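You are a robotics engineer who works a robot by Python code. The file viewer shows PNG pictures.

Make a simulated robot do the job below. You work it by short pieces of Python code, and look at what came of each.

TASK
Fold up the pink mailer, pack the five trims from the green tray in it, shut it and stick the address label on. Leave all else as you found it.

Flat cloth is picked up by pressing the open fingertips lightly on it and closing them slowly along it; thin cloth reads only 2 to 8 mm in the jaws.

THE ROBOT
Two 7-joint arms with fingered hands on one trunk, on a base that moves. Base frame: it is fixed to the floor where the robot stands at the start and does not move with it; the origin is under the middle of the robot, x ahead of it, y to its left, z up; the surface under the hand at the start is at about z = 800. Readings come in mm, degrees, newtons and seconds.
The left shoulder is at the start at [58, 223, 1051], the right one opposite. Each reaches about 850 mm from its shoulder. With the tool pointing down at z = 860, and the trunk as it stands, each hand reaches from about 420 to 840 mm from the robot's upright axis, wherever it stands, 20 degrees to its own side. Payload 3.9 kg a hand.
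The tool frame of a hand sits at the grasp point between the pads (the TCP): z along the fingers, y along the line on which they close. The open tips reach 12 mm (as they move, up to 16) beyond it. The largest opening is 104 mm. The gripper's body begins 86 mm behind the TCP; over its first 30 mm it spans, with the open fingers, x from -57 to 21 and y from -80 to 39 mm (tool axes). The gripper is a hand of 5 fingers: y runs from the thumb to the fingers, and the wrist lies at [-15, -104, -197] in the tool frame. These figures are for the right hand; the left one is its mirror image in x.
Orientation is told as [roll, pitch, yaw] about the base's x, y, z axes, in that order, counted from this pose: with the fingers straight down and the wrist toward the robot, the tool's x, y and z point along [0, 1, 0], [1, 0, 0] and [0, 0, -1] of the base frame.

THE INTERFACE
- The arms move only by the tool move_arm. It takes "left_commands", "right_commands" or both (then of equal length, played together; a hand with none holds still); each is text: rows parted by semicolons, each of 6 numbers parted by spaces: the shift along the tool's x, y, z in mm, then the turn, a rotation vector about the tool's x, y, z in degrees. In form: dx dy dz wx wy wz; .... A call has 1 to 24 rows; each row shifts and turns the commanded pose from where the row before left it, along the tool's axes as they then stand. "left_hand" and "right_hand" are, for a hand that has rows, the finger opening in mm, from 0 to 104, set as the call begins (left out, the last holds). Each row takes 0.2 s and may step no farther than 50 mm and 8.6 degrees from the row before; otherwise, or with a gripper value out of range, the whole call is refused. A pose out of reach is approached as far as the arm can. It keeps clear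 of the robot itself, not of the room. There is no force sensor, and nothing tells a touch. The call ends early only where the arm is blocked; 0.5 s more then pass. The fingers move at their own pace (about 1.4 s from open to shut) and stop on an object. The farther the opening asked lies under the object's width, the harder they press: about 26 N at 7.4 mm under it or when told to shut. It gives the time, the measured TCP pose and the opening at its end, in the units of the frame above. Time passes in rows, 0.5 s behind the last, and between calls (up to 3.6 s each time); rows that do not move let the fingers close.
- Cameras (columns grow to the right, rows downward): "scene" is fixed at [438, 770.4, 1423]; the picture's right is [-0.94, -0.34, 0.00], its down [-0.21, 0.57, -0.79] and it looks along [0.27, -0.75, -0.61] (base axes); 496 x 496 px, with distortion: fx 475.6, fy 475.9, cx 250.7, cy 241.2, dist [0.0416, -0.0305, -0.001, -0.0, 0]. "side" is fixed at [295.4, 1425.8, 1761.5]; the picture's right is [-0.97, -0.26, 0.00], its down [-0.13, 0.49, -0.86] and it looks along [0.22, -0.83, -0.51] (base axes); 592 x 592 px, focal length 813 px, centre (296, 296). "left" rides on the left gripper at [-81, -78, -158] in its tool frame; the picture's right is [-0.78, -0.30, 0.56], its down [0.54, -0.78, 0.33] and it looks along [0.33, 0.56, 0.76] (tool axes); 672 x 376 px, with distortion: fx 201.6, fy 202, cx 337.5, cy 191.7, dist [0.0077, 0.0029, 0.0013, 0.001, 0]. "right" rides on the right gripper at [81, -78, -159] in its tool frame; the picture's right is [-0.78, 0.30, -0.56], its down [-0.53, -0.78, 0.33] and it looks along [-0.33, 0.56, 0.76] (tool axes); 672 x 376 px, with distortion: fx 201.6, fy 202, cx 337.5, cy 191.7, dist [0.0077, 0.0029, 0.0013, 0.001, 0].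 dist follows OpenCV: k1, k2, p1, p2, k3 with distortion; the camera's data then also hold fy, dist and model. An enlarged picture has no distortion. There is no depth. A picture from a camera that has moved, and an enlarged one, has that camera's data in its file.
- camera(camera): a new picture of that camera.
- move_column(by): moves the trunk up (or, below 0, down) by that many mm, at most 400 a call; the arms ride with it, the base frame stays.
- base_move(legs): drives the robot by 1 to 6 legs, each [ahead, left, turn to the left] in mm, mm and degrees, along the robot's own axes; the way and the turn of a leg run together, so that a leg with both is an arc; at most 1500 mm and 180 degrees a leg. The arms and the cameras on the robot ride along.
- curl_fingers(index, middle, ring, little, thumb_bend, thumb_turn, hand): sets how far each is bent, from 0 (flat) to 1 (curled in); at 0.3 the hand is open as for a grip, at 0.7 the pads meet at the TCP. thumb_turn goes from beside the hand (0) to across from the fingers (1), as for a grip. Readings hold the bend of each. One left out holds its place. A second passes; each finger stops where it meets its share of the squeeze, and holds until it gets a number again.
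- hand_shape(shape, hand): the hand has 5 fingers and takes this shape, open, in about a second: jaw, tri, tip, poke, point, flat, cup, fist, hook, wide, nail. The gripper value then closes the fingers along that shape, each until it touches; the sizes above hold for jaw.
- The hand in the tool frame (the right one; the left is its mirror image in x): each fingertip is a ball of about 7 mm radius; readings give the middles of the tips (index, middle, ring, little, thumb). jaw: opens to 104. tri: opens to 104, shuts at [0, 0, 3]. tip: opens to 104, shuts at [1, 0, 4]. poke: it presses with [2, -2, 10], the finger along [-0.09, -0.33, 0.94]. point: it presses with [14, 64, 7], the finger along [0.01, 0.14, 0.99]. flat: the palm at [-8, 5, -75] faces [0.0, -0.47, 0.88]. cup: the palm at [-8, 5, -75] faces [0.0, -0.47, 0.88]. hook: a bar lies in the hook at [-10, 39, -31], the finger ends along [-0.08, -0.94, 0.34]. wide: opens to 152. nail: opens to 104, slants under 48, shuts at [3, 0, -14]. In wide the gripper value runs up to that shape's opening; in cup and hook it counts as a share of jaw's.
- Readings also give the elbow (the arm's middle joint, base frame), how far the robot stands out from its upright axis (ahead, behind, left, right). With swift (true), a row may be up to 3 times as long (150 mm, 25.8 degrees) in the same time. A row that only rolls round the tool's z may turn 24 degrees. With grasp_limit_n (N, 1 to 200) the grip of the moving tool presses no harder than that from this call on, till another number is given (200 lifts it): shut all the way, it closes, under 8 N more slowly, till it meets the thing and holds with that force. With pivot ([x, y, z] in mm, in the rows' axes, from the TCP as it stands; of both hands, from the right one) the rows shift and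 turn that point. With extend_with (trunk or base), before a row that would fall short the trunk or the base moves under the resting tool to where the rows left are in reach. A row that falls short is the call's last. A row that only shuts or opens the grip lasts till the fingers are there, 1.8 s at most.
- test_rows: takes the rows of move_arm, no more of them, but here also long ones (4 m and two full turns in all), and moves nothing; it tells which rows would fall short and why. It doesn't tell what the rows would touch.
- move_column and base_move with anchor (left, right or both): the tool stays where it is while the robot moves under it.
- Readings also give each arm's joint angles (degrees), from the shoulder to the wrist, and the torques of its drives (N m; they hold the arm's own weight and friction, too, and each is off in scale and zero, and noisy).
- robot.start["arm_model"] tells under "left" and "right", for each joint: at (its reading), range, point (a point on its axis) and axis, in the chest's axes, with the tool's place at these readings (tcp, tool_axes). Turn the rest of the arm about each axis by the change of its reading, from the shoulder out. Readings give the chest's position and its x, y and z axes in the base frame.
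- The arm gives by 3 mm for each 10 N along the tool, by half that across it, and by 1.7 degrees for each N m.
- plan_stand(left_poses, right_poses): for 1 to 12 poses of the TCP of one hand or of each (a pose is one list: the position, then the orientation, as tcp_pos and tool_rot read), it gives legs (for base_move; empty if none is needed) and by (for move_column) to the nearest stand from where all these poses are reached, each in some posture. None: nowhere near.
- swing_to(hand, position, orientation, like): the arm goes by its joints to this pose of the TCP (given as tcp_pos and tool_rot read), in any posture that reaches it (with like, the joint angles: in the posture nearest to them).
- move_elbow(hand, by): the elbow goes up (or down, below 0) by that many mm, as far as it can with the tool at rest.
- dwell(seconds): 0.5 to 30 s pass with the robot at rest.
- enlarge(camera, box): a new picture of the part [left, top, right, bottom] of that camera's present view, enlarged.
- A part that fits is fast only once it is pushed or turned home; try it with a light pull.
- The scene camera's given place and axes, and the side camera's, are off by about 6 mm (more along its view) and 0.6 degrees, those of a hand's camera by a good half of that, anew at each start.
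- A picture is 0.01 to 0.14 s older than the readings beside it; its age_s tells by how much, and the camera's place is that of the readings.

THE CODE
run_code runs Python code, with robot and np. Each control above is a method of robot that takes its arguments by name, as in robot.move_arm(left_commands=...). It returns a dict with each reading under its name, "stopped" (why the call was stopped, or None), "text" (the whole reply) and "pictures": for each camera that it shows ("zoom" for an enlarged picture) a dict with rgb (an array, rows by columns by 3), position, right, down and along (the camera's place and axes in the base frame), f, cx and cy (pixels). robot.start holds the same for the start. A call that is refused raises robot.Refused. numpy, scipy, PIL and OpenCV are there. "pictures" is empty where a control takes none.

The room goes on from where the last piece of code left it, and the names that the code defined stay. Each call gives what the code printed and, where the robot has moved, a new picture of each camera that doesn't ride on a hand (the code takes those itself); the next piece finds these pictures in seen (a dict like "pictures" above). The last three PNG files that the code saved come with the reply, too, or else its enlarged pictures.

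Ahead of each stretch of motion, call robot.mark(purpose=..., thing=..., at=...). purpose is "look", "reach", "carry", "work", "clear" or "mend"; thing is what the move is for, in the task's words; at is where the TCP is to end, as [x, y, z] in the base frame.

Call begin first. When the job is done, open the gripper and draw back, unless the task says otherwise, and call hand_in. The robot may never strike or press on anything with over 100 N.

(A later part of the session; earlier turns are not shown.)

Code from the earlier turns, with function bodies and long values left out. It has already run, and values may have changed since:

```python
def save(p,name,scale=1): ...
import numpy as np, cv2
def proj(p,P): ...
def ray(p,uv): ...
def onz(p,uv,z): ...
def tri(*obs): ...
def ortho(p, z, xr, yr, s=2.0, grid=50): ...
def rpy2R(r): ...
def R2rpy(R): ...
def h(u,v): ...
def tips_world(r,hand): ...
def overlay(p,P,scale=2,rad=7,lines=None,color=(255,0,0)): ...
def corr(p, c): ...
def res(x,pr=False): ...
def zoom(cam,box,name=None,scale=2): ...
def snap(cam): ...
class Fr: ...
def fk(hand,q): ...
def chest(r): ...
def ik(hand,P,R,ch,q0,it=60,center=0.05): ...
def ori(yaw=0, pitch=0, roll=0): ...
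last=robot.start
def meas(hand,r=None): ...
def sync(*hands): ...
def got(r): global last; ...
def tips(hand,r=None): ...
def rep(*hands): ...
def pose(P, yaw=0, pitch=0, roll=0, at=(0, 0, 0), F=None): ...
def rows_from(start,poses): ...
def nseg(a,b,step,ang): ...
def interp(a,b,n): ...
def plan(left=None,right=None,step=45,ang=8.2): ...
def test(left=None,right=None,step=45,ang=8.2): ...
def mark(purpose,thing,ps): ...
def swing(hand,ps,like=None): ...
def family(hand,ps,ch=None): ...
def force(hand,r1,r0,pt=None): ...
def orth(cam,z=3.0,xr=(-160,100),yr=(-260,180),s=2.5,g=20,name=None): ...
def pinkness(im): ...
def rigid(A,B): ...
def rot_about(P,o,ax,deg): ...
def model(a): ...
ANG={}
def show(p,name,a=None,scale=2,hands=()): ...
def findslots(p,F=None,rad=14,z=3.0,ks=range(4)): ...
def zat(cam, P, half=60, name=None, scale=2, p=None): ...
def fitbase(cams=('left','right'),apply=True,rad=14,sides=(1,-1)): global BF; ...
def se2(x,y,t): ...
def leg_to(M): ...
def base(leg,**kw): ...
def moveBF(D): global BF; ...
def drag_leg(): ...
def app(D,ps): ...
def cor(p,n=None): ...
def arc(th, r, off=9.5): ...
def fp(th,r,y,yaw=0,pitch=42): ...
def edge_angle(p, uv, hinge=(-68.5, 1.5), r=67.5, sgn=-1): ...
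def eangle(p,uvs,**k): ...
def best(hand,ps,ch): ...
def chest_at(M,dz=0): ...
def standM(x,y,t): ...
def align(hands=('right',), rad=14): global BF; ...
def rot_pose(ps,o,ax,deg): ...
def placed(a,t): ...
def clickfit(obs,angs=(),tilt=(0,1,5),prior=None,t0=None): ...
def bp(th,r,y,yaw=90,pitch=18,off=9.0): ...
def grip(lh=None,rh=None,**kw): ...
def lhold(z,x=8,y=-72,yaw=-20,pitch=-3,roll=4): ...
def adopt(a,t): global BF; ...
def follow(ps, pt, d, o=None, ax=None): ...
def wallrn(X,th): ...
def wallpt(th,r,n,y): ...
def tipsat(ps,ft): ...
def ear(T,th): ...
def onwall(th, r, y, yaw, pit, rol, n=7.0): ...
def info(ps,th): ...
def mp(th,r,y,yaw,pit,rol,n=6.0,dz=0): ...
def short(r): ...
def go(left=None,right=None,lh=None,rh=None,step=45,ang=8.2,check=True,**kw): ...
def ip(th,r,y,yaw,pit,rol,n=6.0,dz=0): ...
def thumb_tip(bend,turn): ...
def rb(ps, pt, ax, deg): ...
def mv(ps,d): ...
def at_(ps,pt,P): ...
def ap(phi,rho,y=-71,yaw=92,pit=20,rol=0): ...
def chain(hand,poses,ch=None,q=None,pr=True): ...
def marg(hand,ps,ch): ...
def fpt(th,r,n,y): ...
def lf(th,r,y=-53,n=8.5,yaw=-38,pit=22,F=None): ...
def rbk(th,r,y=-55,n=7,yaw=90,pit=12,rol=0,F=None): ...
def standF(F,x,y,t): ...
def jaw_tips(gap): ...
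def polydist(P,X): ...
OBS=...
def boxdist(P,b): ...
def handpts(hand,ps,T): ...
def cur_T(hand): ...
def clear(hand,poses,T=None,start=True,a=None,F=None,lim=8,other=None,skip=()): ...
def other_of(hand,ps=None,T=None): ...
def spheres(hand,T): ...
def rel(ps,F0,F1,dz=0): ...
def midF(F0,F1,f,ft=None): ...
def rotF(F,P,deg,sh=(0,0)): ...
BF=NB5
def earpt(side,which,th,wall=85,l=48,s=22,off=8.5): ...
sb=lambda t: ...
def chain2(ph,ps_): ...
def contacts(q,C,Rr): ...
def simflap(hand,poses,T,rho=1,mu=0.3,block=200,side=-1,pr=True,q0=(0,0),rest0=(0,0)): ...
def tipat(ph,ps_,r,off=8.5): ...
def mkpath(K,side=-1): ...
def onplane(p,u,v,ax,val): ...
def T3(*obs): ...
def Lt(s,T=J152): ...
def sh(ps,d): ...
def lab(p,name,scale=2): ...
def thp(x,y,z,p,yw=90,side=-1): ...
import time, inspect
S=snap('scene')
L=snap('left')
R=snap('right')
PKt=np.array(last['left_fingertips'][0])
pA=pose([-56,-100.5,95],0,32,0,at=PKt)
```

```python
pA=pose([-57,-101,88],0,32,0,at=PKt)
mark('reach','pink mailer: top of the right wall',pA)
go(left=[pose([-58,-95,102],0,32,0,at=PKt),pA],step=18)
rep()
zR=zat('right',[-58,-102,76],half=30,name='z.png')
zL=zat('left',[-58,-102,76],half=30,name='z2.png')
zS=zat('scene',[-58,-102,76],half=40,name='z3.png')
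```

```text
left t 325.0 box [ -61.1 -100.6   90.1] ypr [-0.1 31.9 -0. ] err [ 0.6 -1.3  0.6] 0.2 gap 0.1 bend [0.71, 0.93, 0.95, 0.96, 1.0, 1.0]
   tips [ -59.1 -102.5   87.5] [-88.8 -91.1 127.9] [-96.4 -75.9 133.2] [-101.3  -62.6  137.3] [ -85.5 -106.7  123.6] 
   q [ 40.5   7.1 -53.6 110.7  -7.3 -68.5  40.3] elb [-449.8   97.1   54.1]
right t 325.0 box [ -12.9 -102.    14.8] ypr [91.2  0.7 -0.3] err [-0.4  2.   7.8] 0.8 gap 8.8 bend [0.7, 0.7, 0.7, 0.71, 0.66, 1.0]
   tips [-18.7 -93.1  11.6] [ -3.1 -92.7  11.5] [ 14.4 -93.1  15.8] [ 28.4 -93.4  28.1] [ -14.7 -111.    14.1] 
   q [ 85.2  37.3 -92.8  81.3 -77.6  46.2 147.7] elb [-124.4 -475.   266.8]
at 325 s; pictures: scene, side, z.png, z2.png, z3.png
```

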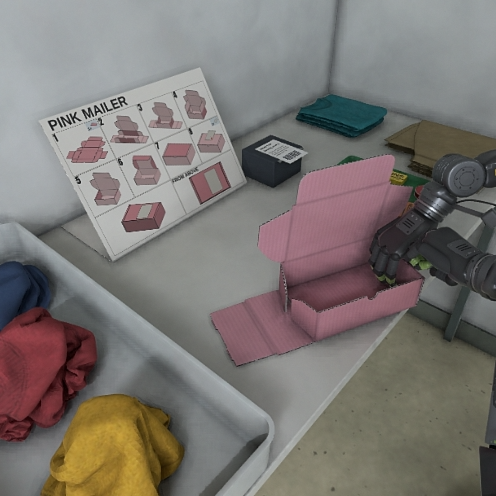

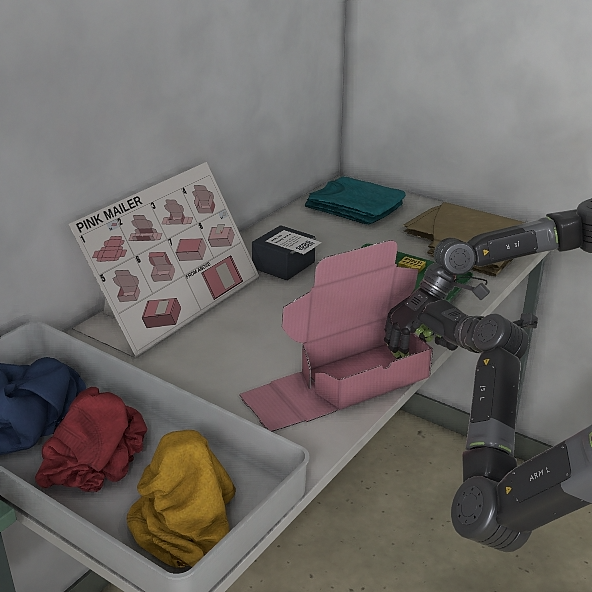

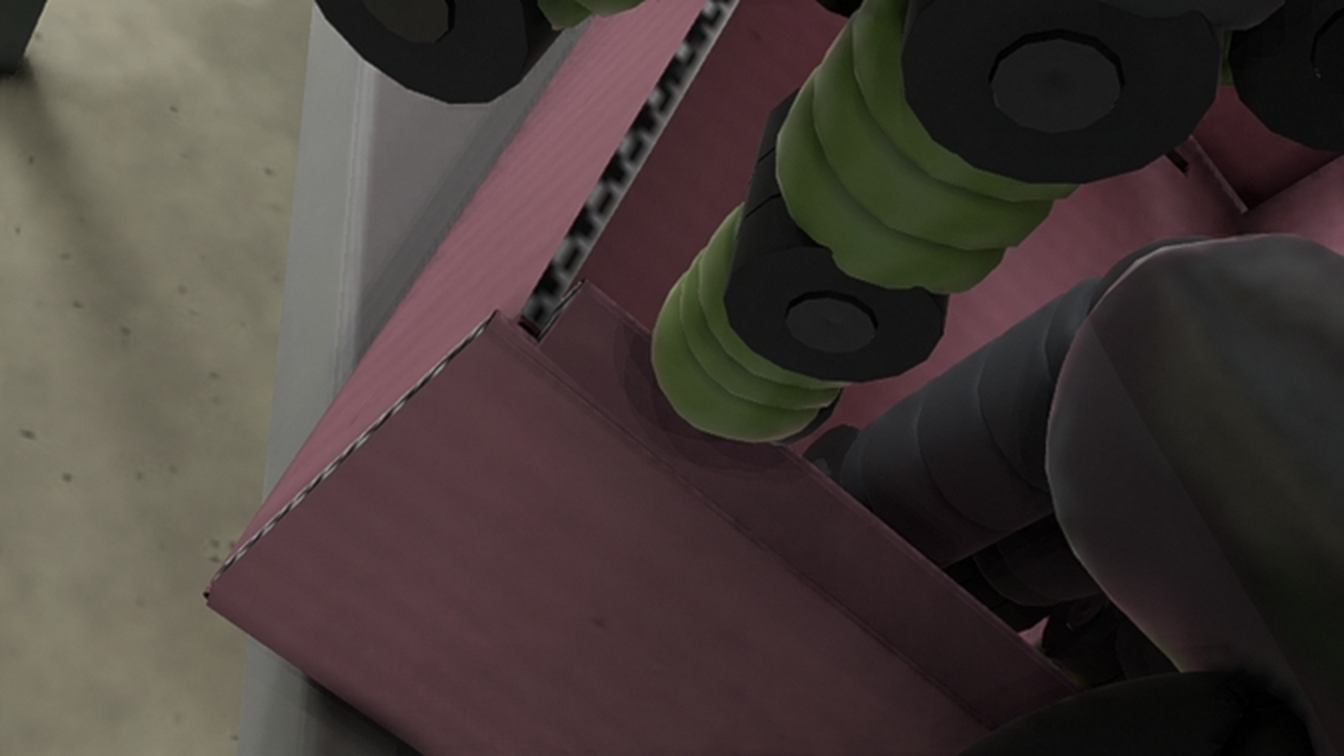

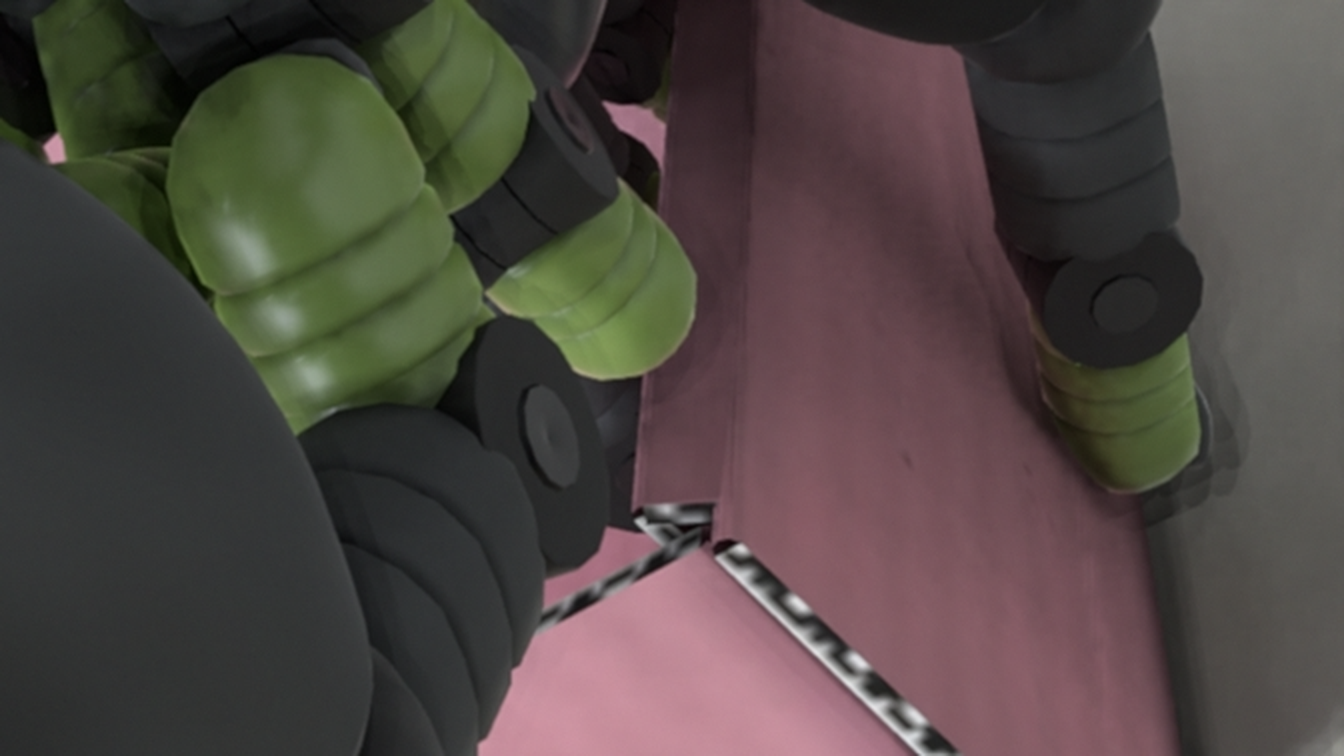

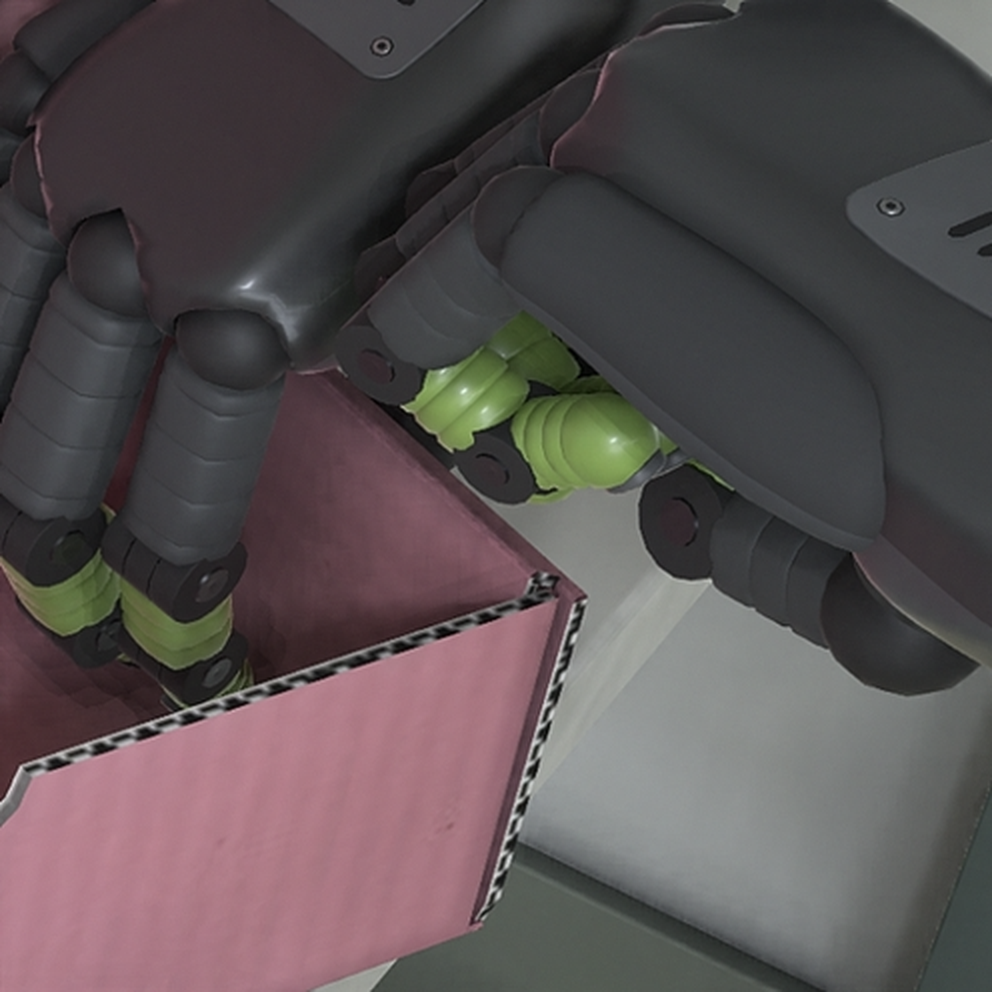

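```python
print(T3((zR,582,280),(zL,637,503)))
print(T3((zR,540,338),(zL,713,503)))
print(T3((zR,497,311),(zL,728,541)))
print(T3((zR,745,360),(zL,622,305)))
print(BF.l(zR['position']),BF.l(zL['position']))
for z in (zR,zL):
    print(proj(z,tips('left')[0])*2)
```

```text
(array([-68.6, -98.1,  75. ]), [0.4, 0.4])
(array([ -68.7, -102.9,   71.6]), [0.2, 0.2])
(array([ -72.7, -103.4,   71.1]), [0.2, 0.2])
(array([ -57. , -103.3,   84.3]), [0.3, 0.3])
[ -92.5 -182.7  165.3] [-212.6 -186.   179.5]
[[753.9 314.6]]
[[591.9 301.6]]
at 325 s; pictures: none, as the robot has not moved
```

```python
pB=sh(pA,[1,3,-4]); pC=sh(pA,[1,3,-18])
mark('work','pink mailer: press right inner wall down into its slots',pC)
go(left=[pB,pC],step=5)
rep()
zR=zat('right',[-58,-102,76],half=30,name='z.png')
zL=zat('left',[-58,-102,76],half=30,name='z2.png')
zS=zat('side',[-20,-100,25],half=60,name='z3.png')
```

```text
left t 326.5 box [-61.2 -96.9  80. ] ypr [-0.3 33.  -0.2] err [-0.5 -0.6  8.5] 1.1 gap 0.1 bend [0.7, 0.93, 0.95, 0.96, 1.0, 1.0]
   tips [-57.5 -98.3  78.1] [-89.5 -87.2 117.2] [-97.2 -71.9 122.4] [-102.   -58.6  126.3] [ -86.3 -102.8  113. ] 
   q [ 39.1   7.8 -53.6 110.   -8.6 -65.5  40.9] elb [-459.4   96.4   50.3]
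right t 326.5 box [ -13.  -102.1   14.8] ypr [91.2  0.6 -0.2] err [-0.5  1.9  7.8] 0.7 gap 8.8 bend [0.7, 0.7, 0.7, 0.71, 0.66, 1.0]
   tips [-18.9 -93.3  11.6] [ -3.3 -92.9  11.4] [ 14.3 -92.5  15.8] [ 28.3 -93.5  28. ] [ -14.8 -111.1   14.1] 
   q [ 85.1  37.1 -92.8  80.8 -77.5  46.4 147.6] elb [-123.9 -474.8  265.9]
at 327 s; pictures: scene, side, z.png, z2.png, z3.png
```

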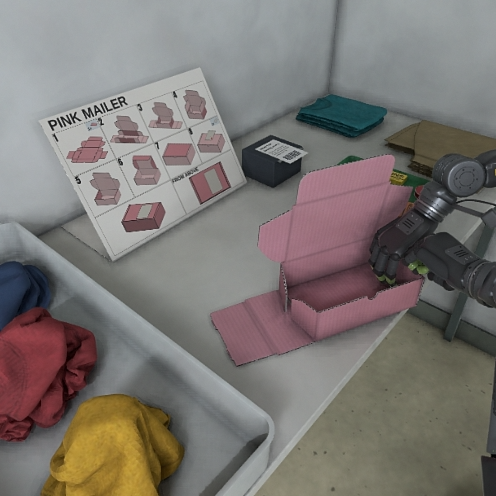

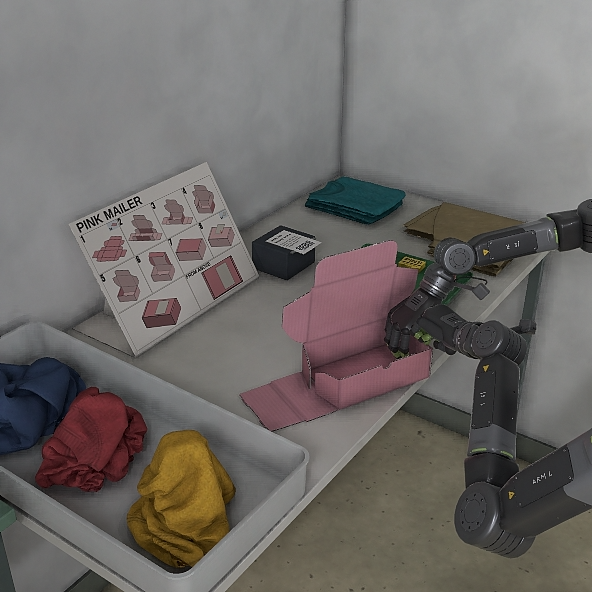

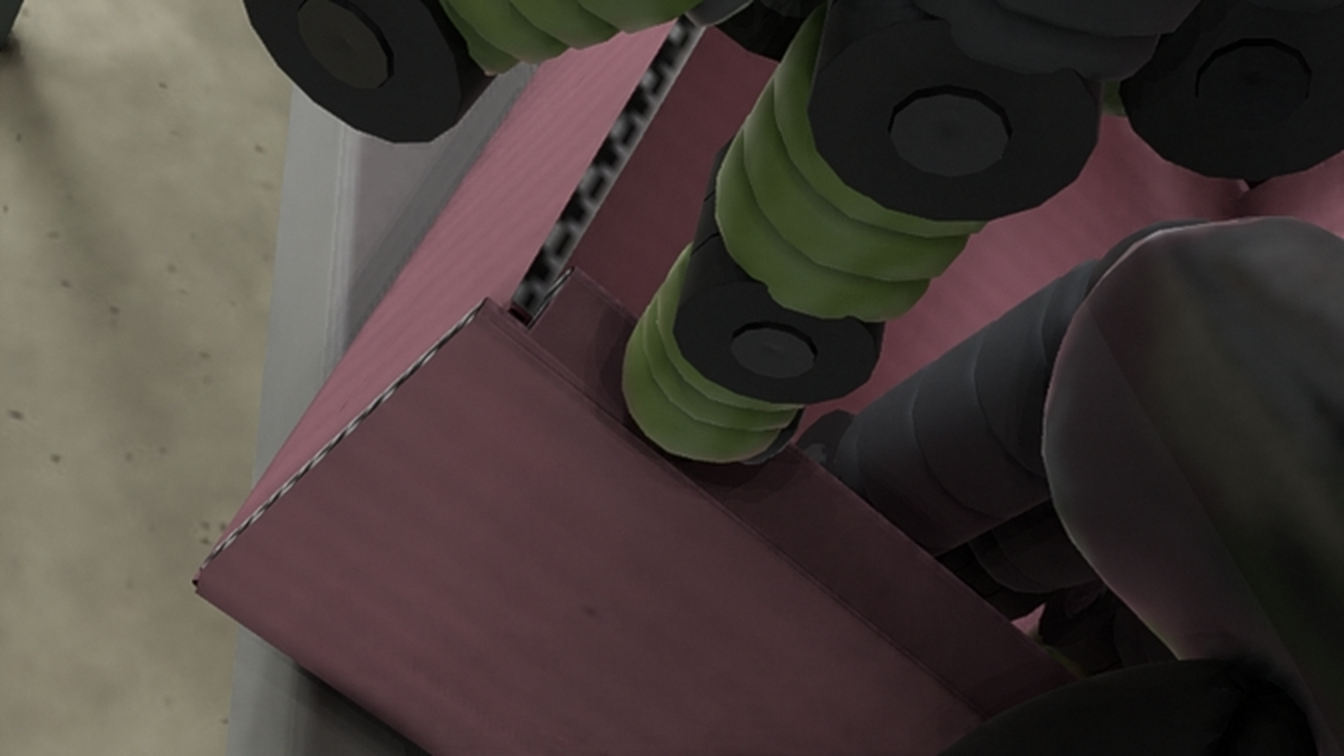

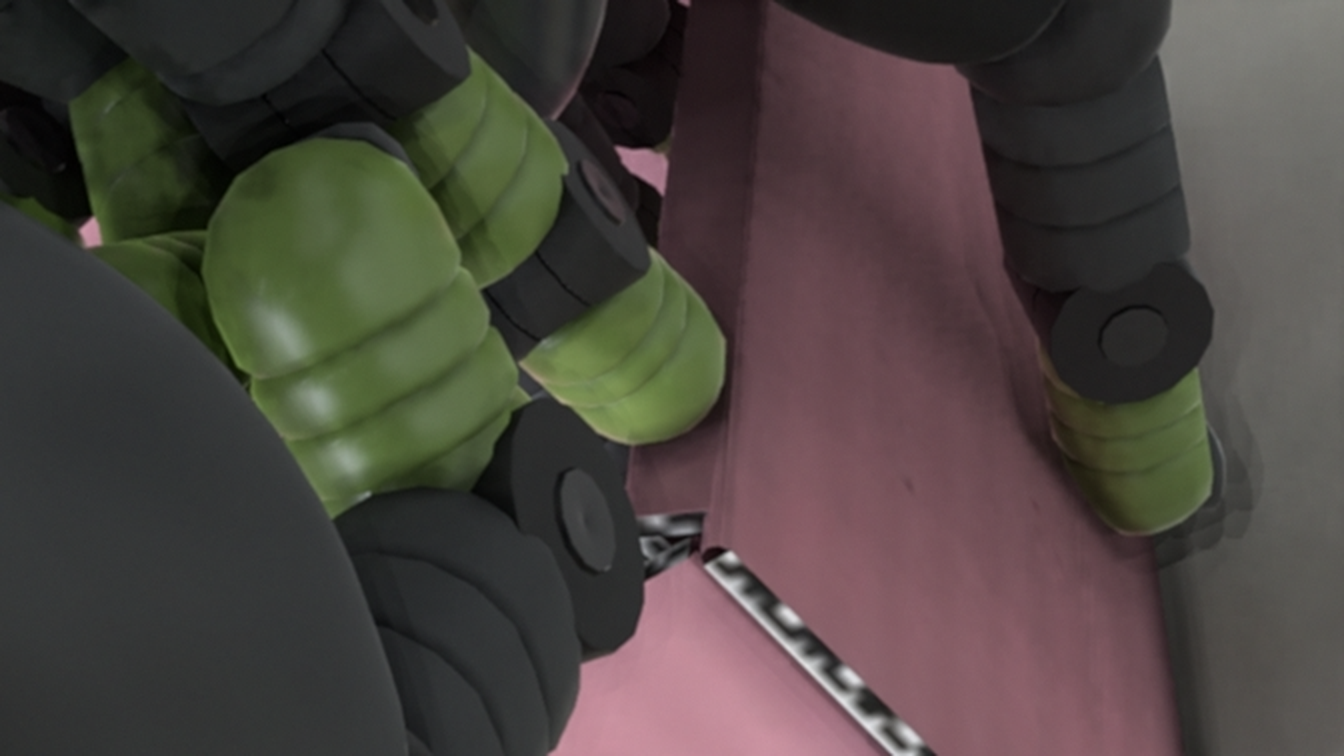

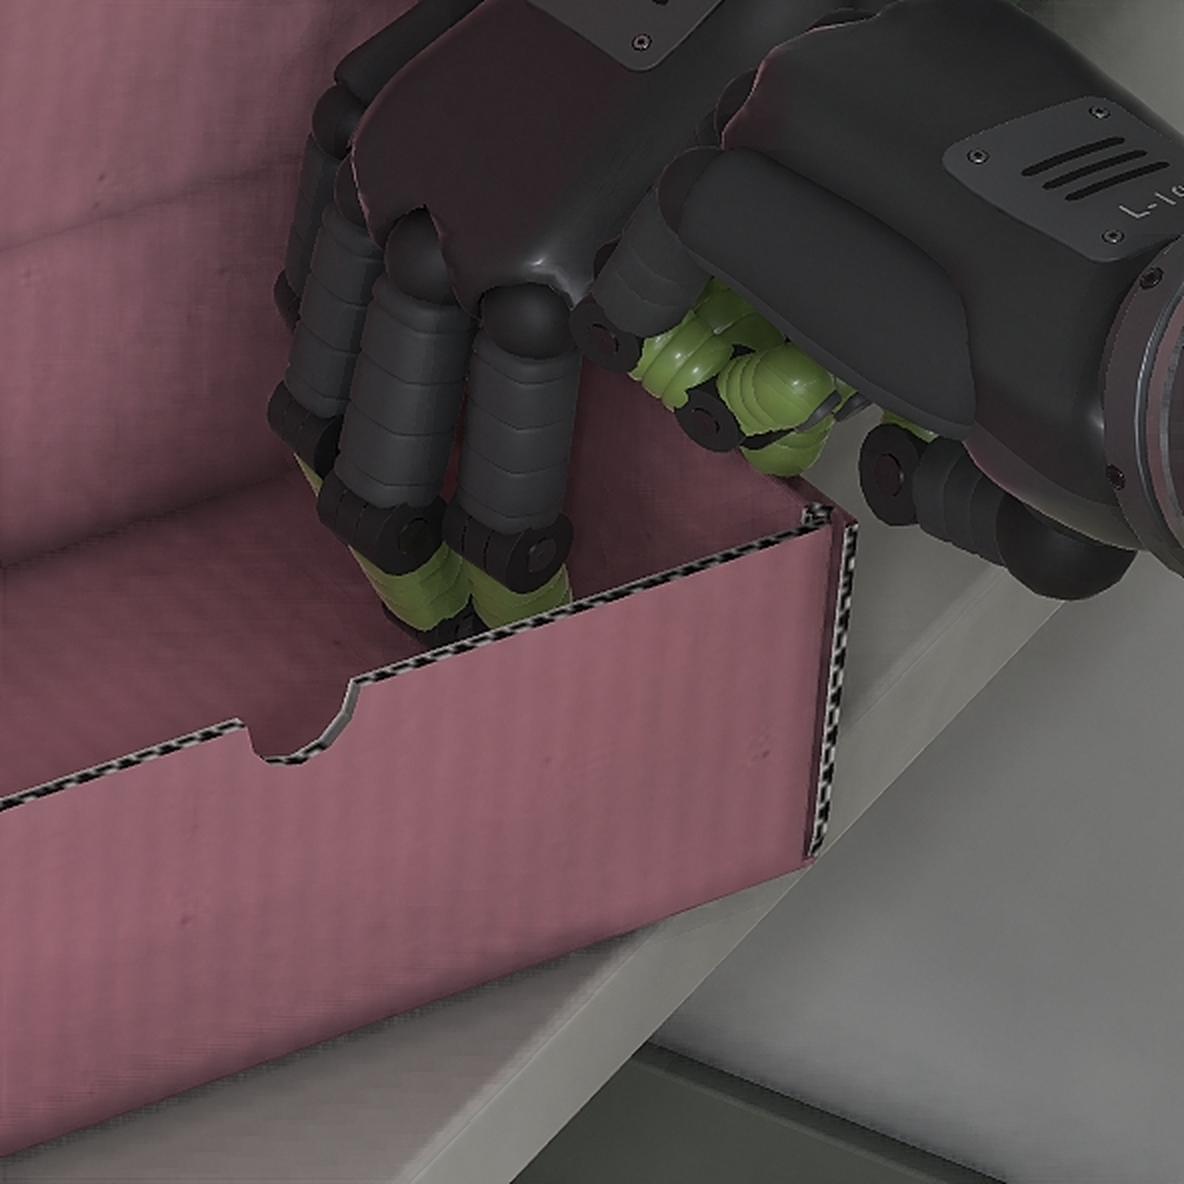

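```python
pD=sh(pC,[0,0,-12])
go(left=[pD],step=4)
rep('left')
zR=zat('right',[-58,-102,76],half=30,name='z0.png')
r=got(robot.move_arm(right_commands='0 0 0 0 0 0; 0 0 0 0 0 0',grasp_limit_n=10))
rep()
zR2=zat('right',[-58,-102,76],half=30,name='z.png')
zL=zat('left',[-58,-102,76],half=30,name='z2.png')
```

```text
left t 327.4 box [-63.8 -96.4  79.7] ypr [-0.1 34.  -0.2] err [-3.1 -0.1 20.2] 2.0 gap 0.1 bend [0.69, 0.93, 0.95, 0.96, 1.0, 1.0]
   tips [-59.3 -98.6  78.3] [-92.8 -86.7 116.4] [-100.6  -71.5  121.4] [-105.6  -58.1  125.3] [ -89.4 -102.4  112.3] 
   q [ 38.2   8.2 -53.7 110.   -9.7 -64.   41.3] elb [-461.1   99.9   45.7]
left t 328.3 box [-60.2 -97.8  78.9] ypr [-0.3 34.1 -0.2] err [ 0.5 -1.5 19.4] 2.2 gap 0.1 bend [0.7, 0.93, 0.95, 0.96, 1.0, 1.0]
   tips [-56.5 -99.5  76.9] [-89.2 -88.  115.6] [-97.  -72.8 120.6] [-101.9  -59.4  124.4] [ -85.9 -103.7  111.4] 
   q [ 38.3   8.1 -53.7 109.9  -9.7 -63.8  41.3] elb [-461.1   99.9   45.7]
right t 328.3 box [ -13.1 -101.7   14. ] ypr [91.2  0.5 -0.3] err [-0.6  2.3  7. ] 0.6 gap 11.1 bend [0.7, 0.69, 0.7, 0.7, 0.66, 1.0]
   tips [-18.4 -91.5  10.3] [ -2.8 -91.7  11.1] [ 14.1 -92.3  14.6] [ 29.2 -91.7  26.7] [ -13.6 -111.1   11.9] 
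   q [ 85.1  37.  -92.8  80.6 -77.4  46.4 147.5] elb [-124.2 -472.5  266.6]
at 328 s; pictures: scene, side, z0.png, z.png, z2.png
```

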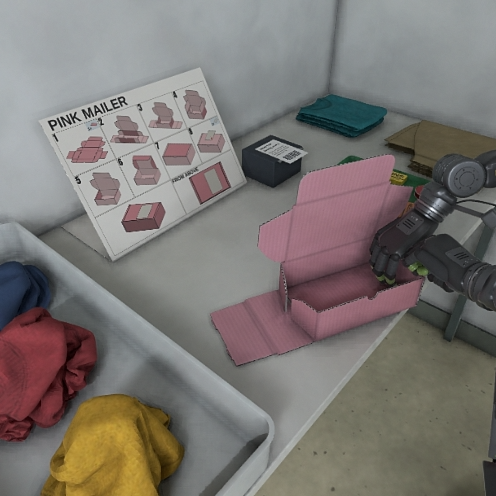

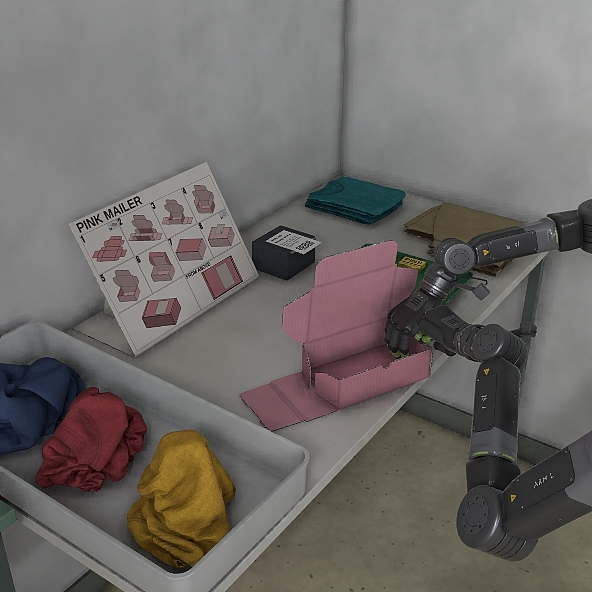

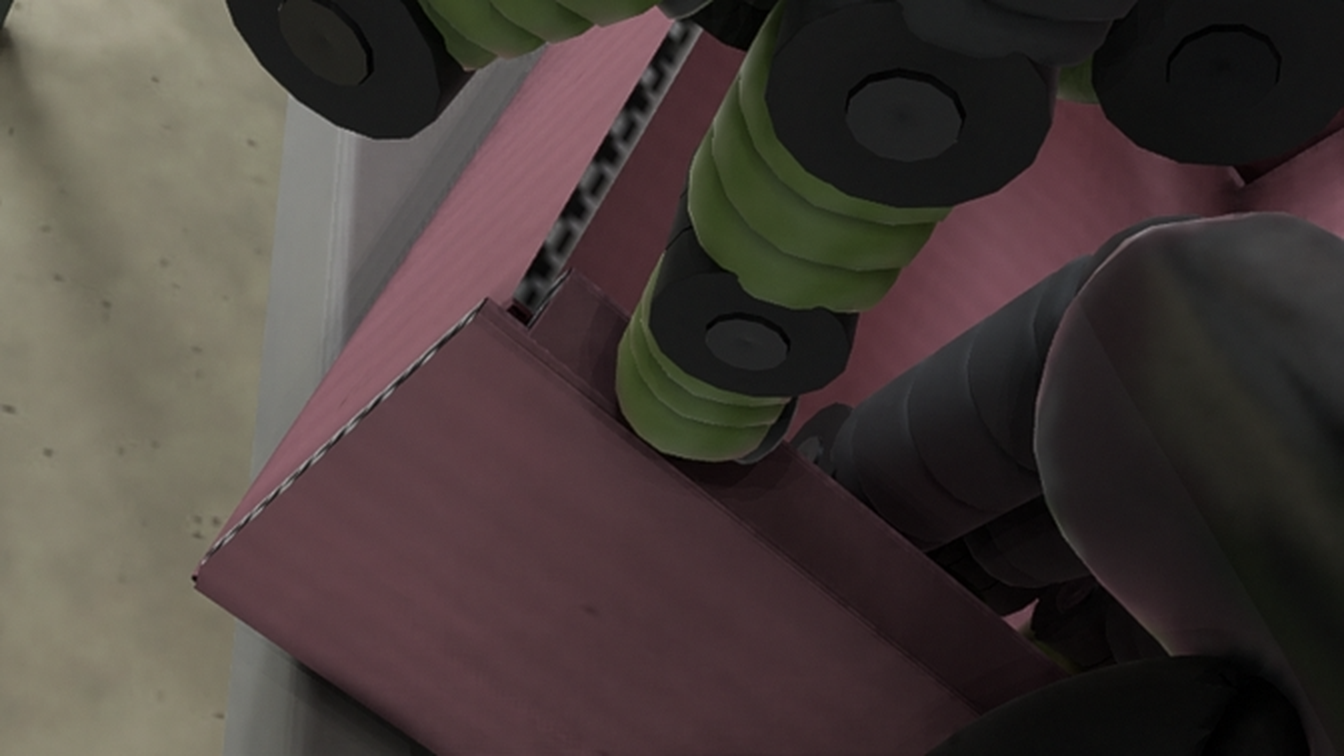

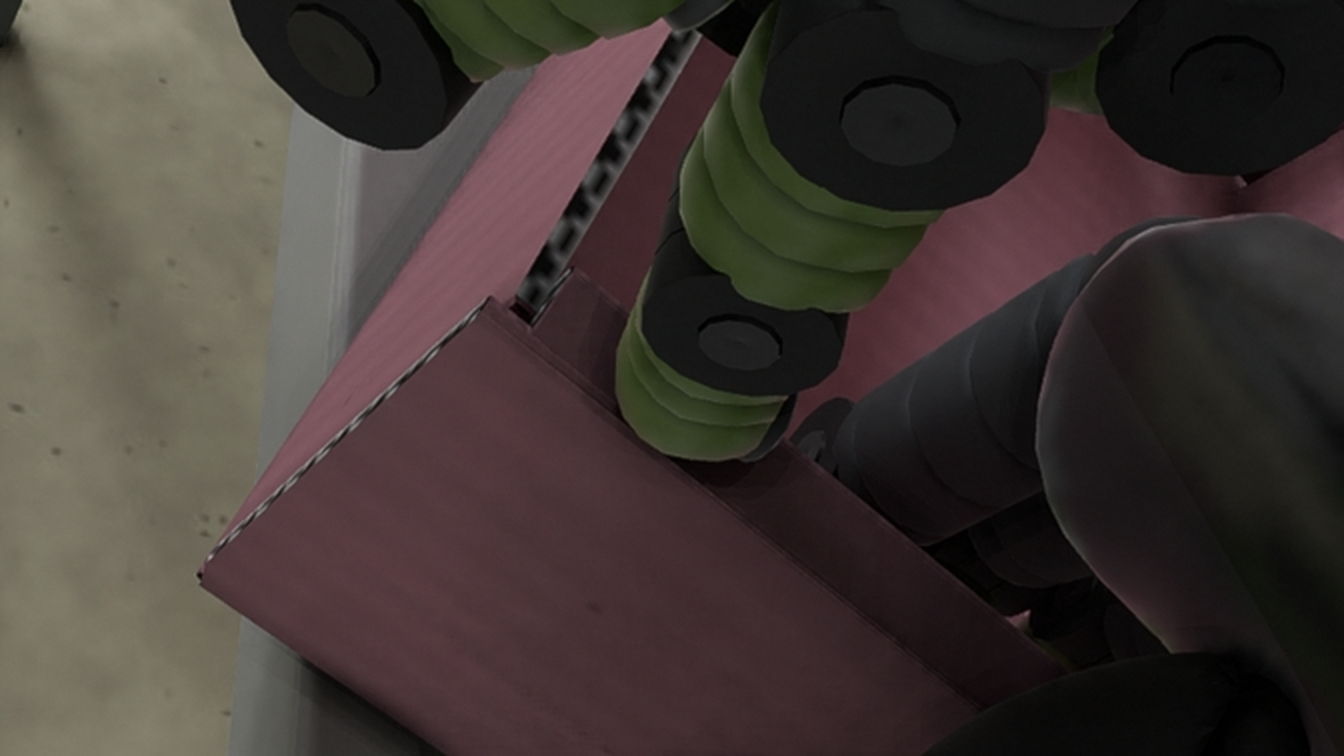

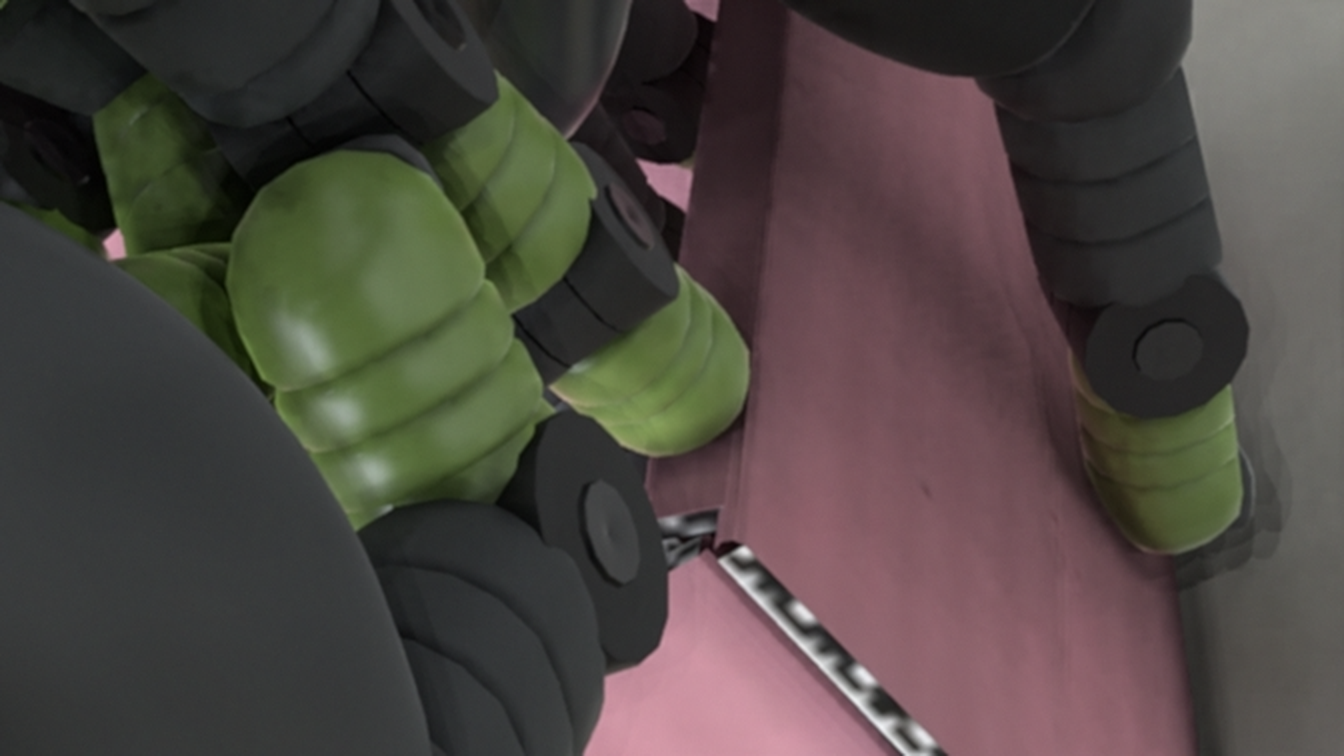

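```python
z1=zat('scene',[20,-100,5],half=45,name='z.png')
z2=zat('side',[20,-100,5],half=45,name='z2.png')
print(last['text'][:3000])
m=model(ANG)
for k in ('oR','iR','eFR','eBR','F'): print(k,m[k].round(1).tolist())
print(list(m.keys()))
```

```text
time_s: 328.3
left_tcp_pos: [374.9, 73.1, 877.9]
left_tool_rot: [-0.2, -34.1, -44.1]
left_finger_gap: 0.1
left_shape: poke
left_bend: [0.7, 0.93, 0.95, 0.96, 1.0, 1.0]
left_fingertips: [[-1.7, 2.0, 3.8], [9.4, -3.5, -46.7], [24.6, -7.2, -55.3], [37.9, -9.2, -61.3], [-6.2, -3.0, -41.3]]
left_joint angles: [38.3, 8.1, -53.7, 109.9, -9.7, -63.8, 41.3]
left_joint torques: [-1.19, 5.05, -6.01, -6.81, 2.54, -3.34, -0.41]
left_elbow: [222.2, 493.2, 844.7]
right_tcp_pos: [406.2, 37.7, 813.0]
right_tool_rot: [-0.3, -0.5, 47.4]
right_finger_gap: 11.1
right_shape: wide
right_bend: [0.7, 0.69, 0.7, 0.7, 0.66, 1.0]
right_fingertips: [[5.1, 10.3, 3.8], [-10.5, 9.7, 3.0], [-27.4, 8.8, -0.4], [-42.6, 9.2, -12.4], [0.7, -9.4, 2.0]]
right_joint angles: [85.1, 37.0, -92.8, 80.6, -77.4, 46.4, 147.5]
right_joint torques: [10.17, -0.27, 1.21, 0.58, 0.25, 1.29, -0.07]
right_elbow: [69.5, -153.2, 1065.6]
right joints allow a turn about the tool's z of: [10.0, -80.0]
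trunk travel left (down, up): [-233.0, 158.0]
robot x, y, heading: [-81.7, 331.5, -20.3]
stands out: [622.0, 403.0, 324.0, 474.0]
chest position: [-83.7, 332.9, 1117.1]
chest axes: [[0.9343, -0.3452, -0.0886], [0.3466, 0.938, 0.0], [0.0831, -0.0307, 0.9961]]
oR [[-70.5, -107.0, 1.5], [-70.5, -107.0, 69.5], [70.5, -107.0, 69.5], [70.5, -107.0, 1.5], [-70.5, -107.0, 1.5]]
iR [[-66.0, -101.2, 72.5], [-63.0, -101.2, 5.5], [63.0, -101.2, 5.5], [66.0, -101.2, 72.5], [-66.0, -101.2, 72.5]]
eFR [[-68.5, -104.0, 4.0], [-7.5, -104.0, 3.5], [-2.9, -104.0, 8.4], [-2.6, -104.0, 50.9], [-28.0, -104.0, 64.1], [-67.9, -104.0, 67.5], [-68.5, -104.0, 4.0]]
eBR [[68.5, -104.0, 4.0], [7.5, -104.0, 2.9], [2.9, -104.0, 7.9], [2.1, -104.0, 50.3], [27.4, -104.0, 63.8], [67.3, -104.0, 67.5], [68.5, -104.0, 4.0]]
F [[-68.5, -104.0, 1.5], [-67.9, -104.0, 69.0], [-67.9, -10.0, 69.0], [-68.0, 0.0, 59.0], [-67.9, 10.0, 69.0], [-67.9, 104.0, 69.0], [-68.5, 104.0, 1.5], [-68.5, -104.0, 1.5]]
['base', 'F', 'B', 'lid', 'T', 'eFL', 'eBL', 'dL', 'oL', 'iL', 'eFR', 'eBR', 'dR', 'oR', 'iR']
at 328 s; pictures: z.png, z2.png
```

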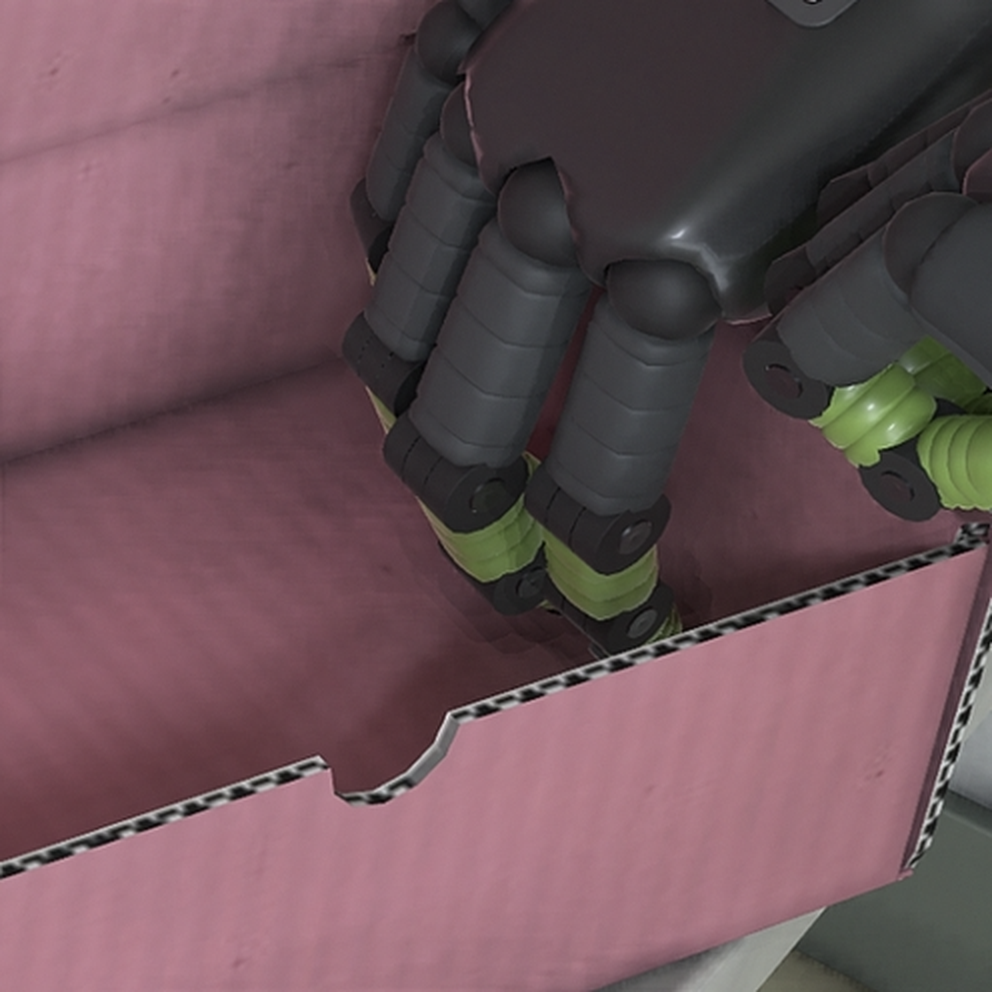

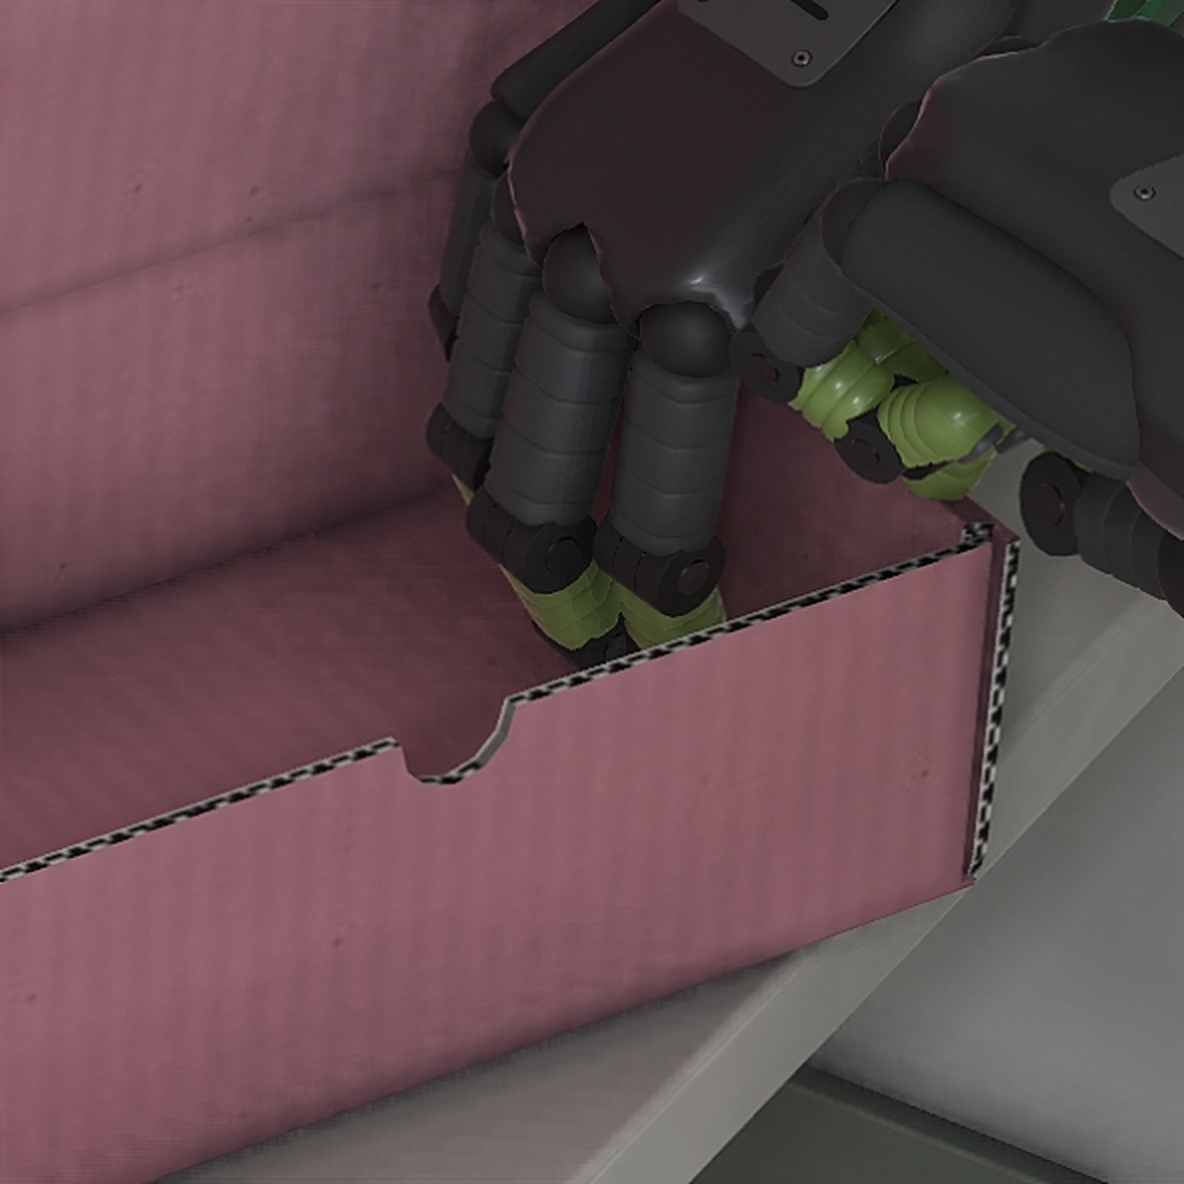

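```python
r=got(robot.move_arm(right_commands='0 0 0 0 0 0',grasp_limit_n=5))
zR=zat('right',[-58,-102,76],half=30,name='z0.png')
pE=sh(pD,[3,0,-13])
go(left=[pE],step=4)
rep()
print(last['left_joint torques'])
zR2=zat('right',[-58,-102,76],half=30,name='z.png')
zL=zat('left',[-58,-102,76],half=30,name='z2.png')
```

```text
left t 330.4 box [-60.  -96.7  79.5] ypr [-0.2 35.4 -0.5] err [-2.3 -0.4 33. ] 3.5 gap 0.1 bend [0.7, 0.93, 0.95, 0.96, 1.0, 1.0]
   tips [-57.8 -98.3  77.9] [-89.8 -86.8 115.5] [-97.7 -71.5 120.2] [-102.7  -58.1  123.9] [ -86.4 -102.5  111.5] 
   q [ 38.3   8.5 -54.3 109.  -10.8 -62.   42.7] elb [-462.9   97.    50.6]
right t 330.4 box [ -12.8 -101.1   15. ] ypr [91.1  0.3 -0.4] err [-0.3  2.9  8. ] 0.5 gap 10.8 bend [0.7, 0.69, 0.69, 0.7, 0.66, 1.0]
   tips [-18.  -91.4  12.2] [ -2.4 -91.1  12.1] [ 14.4 -91.7  15.6] [ 29.6 -91.1  27.7] [ -14.2 -112.7   12.9] 
   q [ 84.8  36.8 -92.8  80.1 -77.3  46.4 147.1] elb [-123.8 -473.6  265.2]
[-8.68, 11.51, -12.58, -15.16, 4.79, -5.38, -0.55]
at 330 s; pictures: scene, side, z0.png, z.png, z2.png
```

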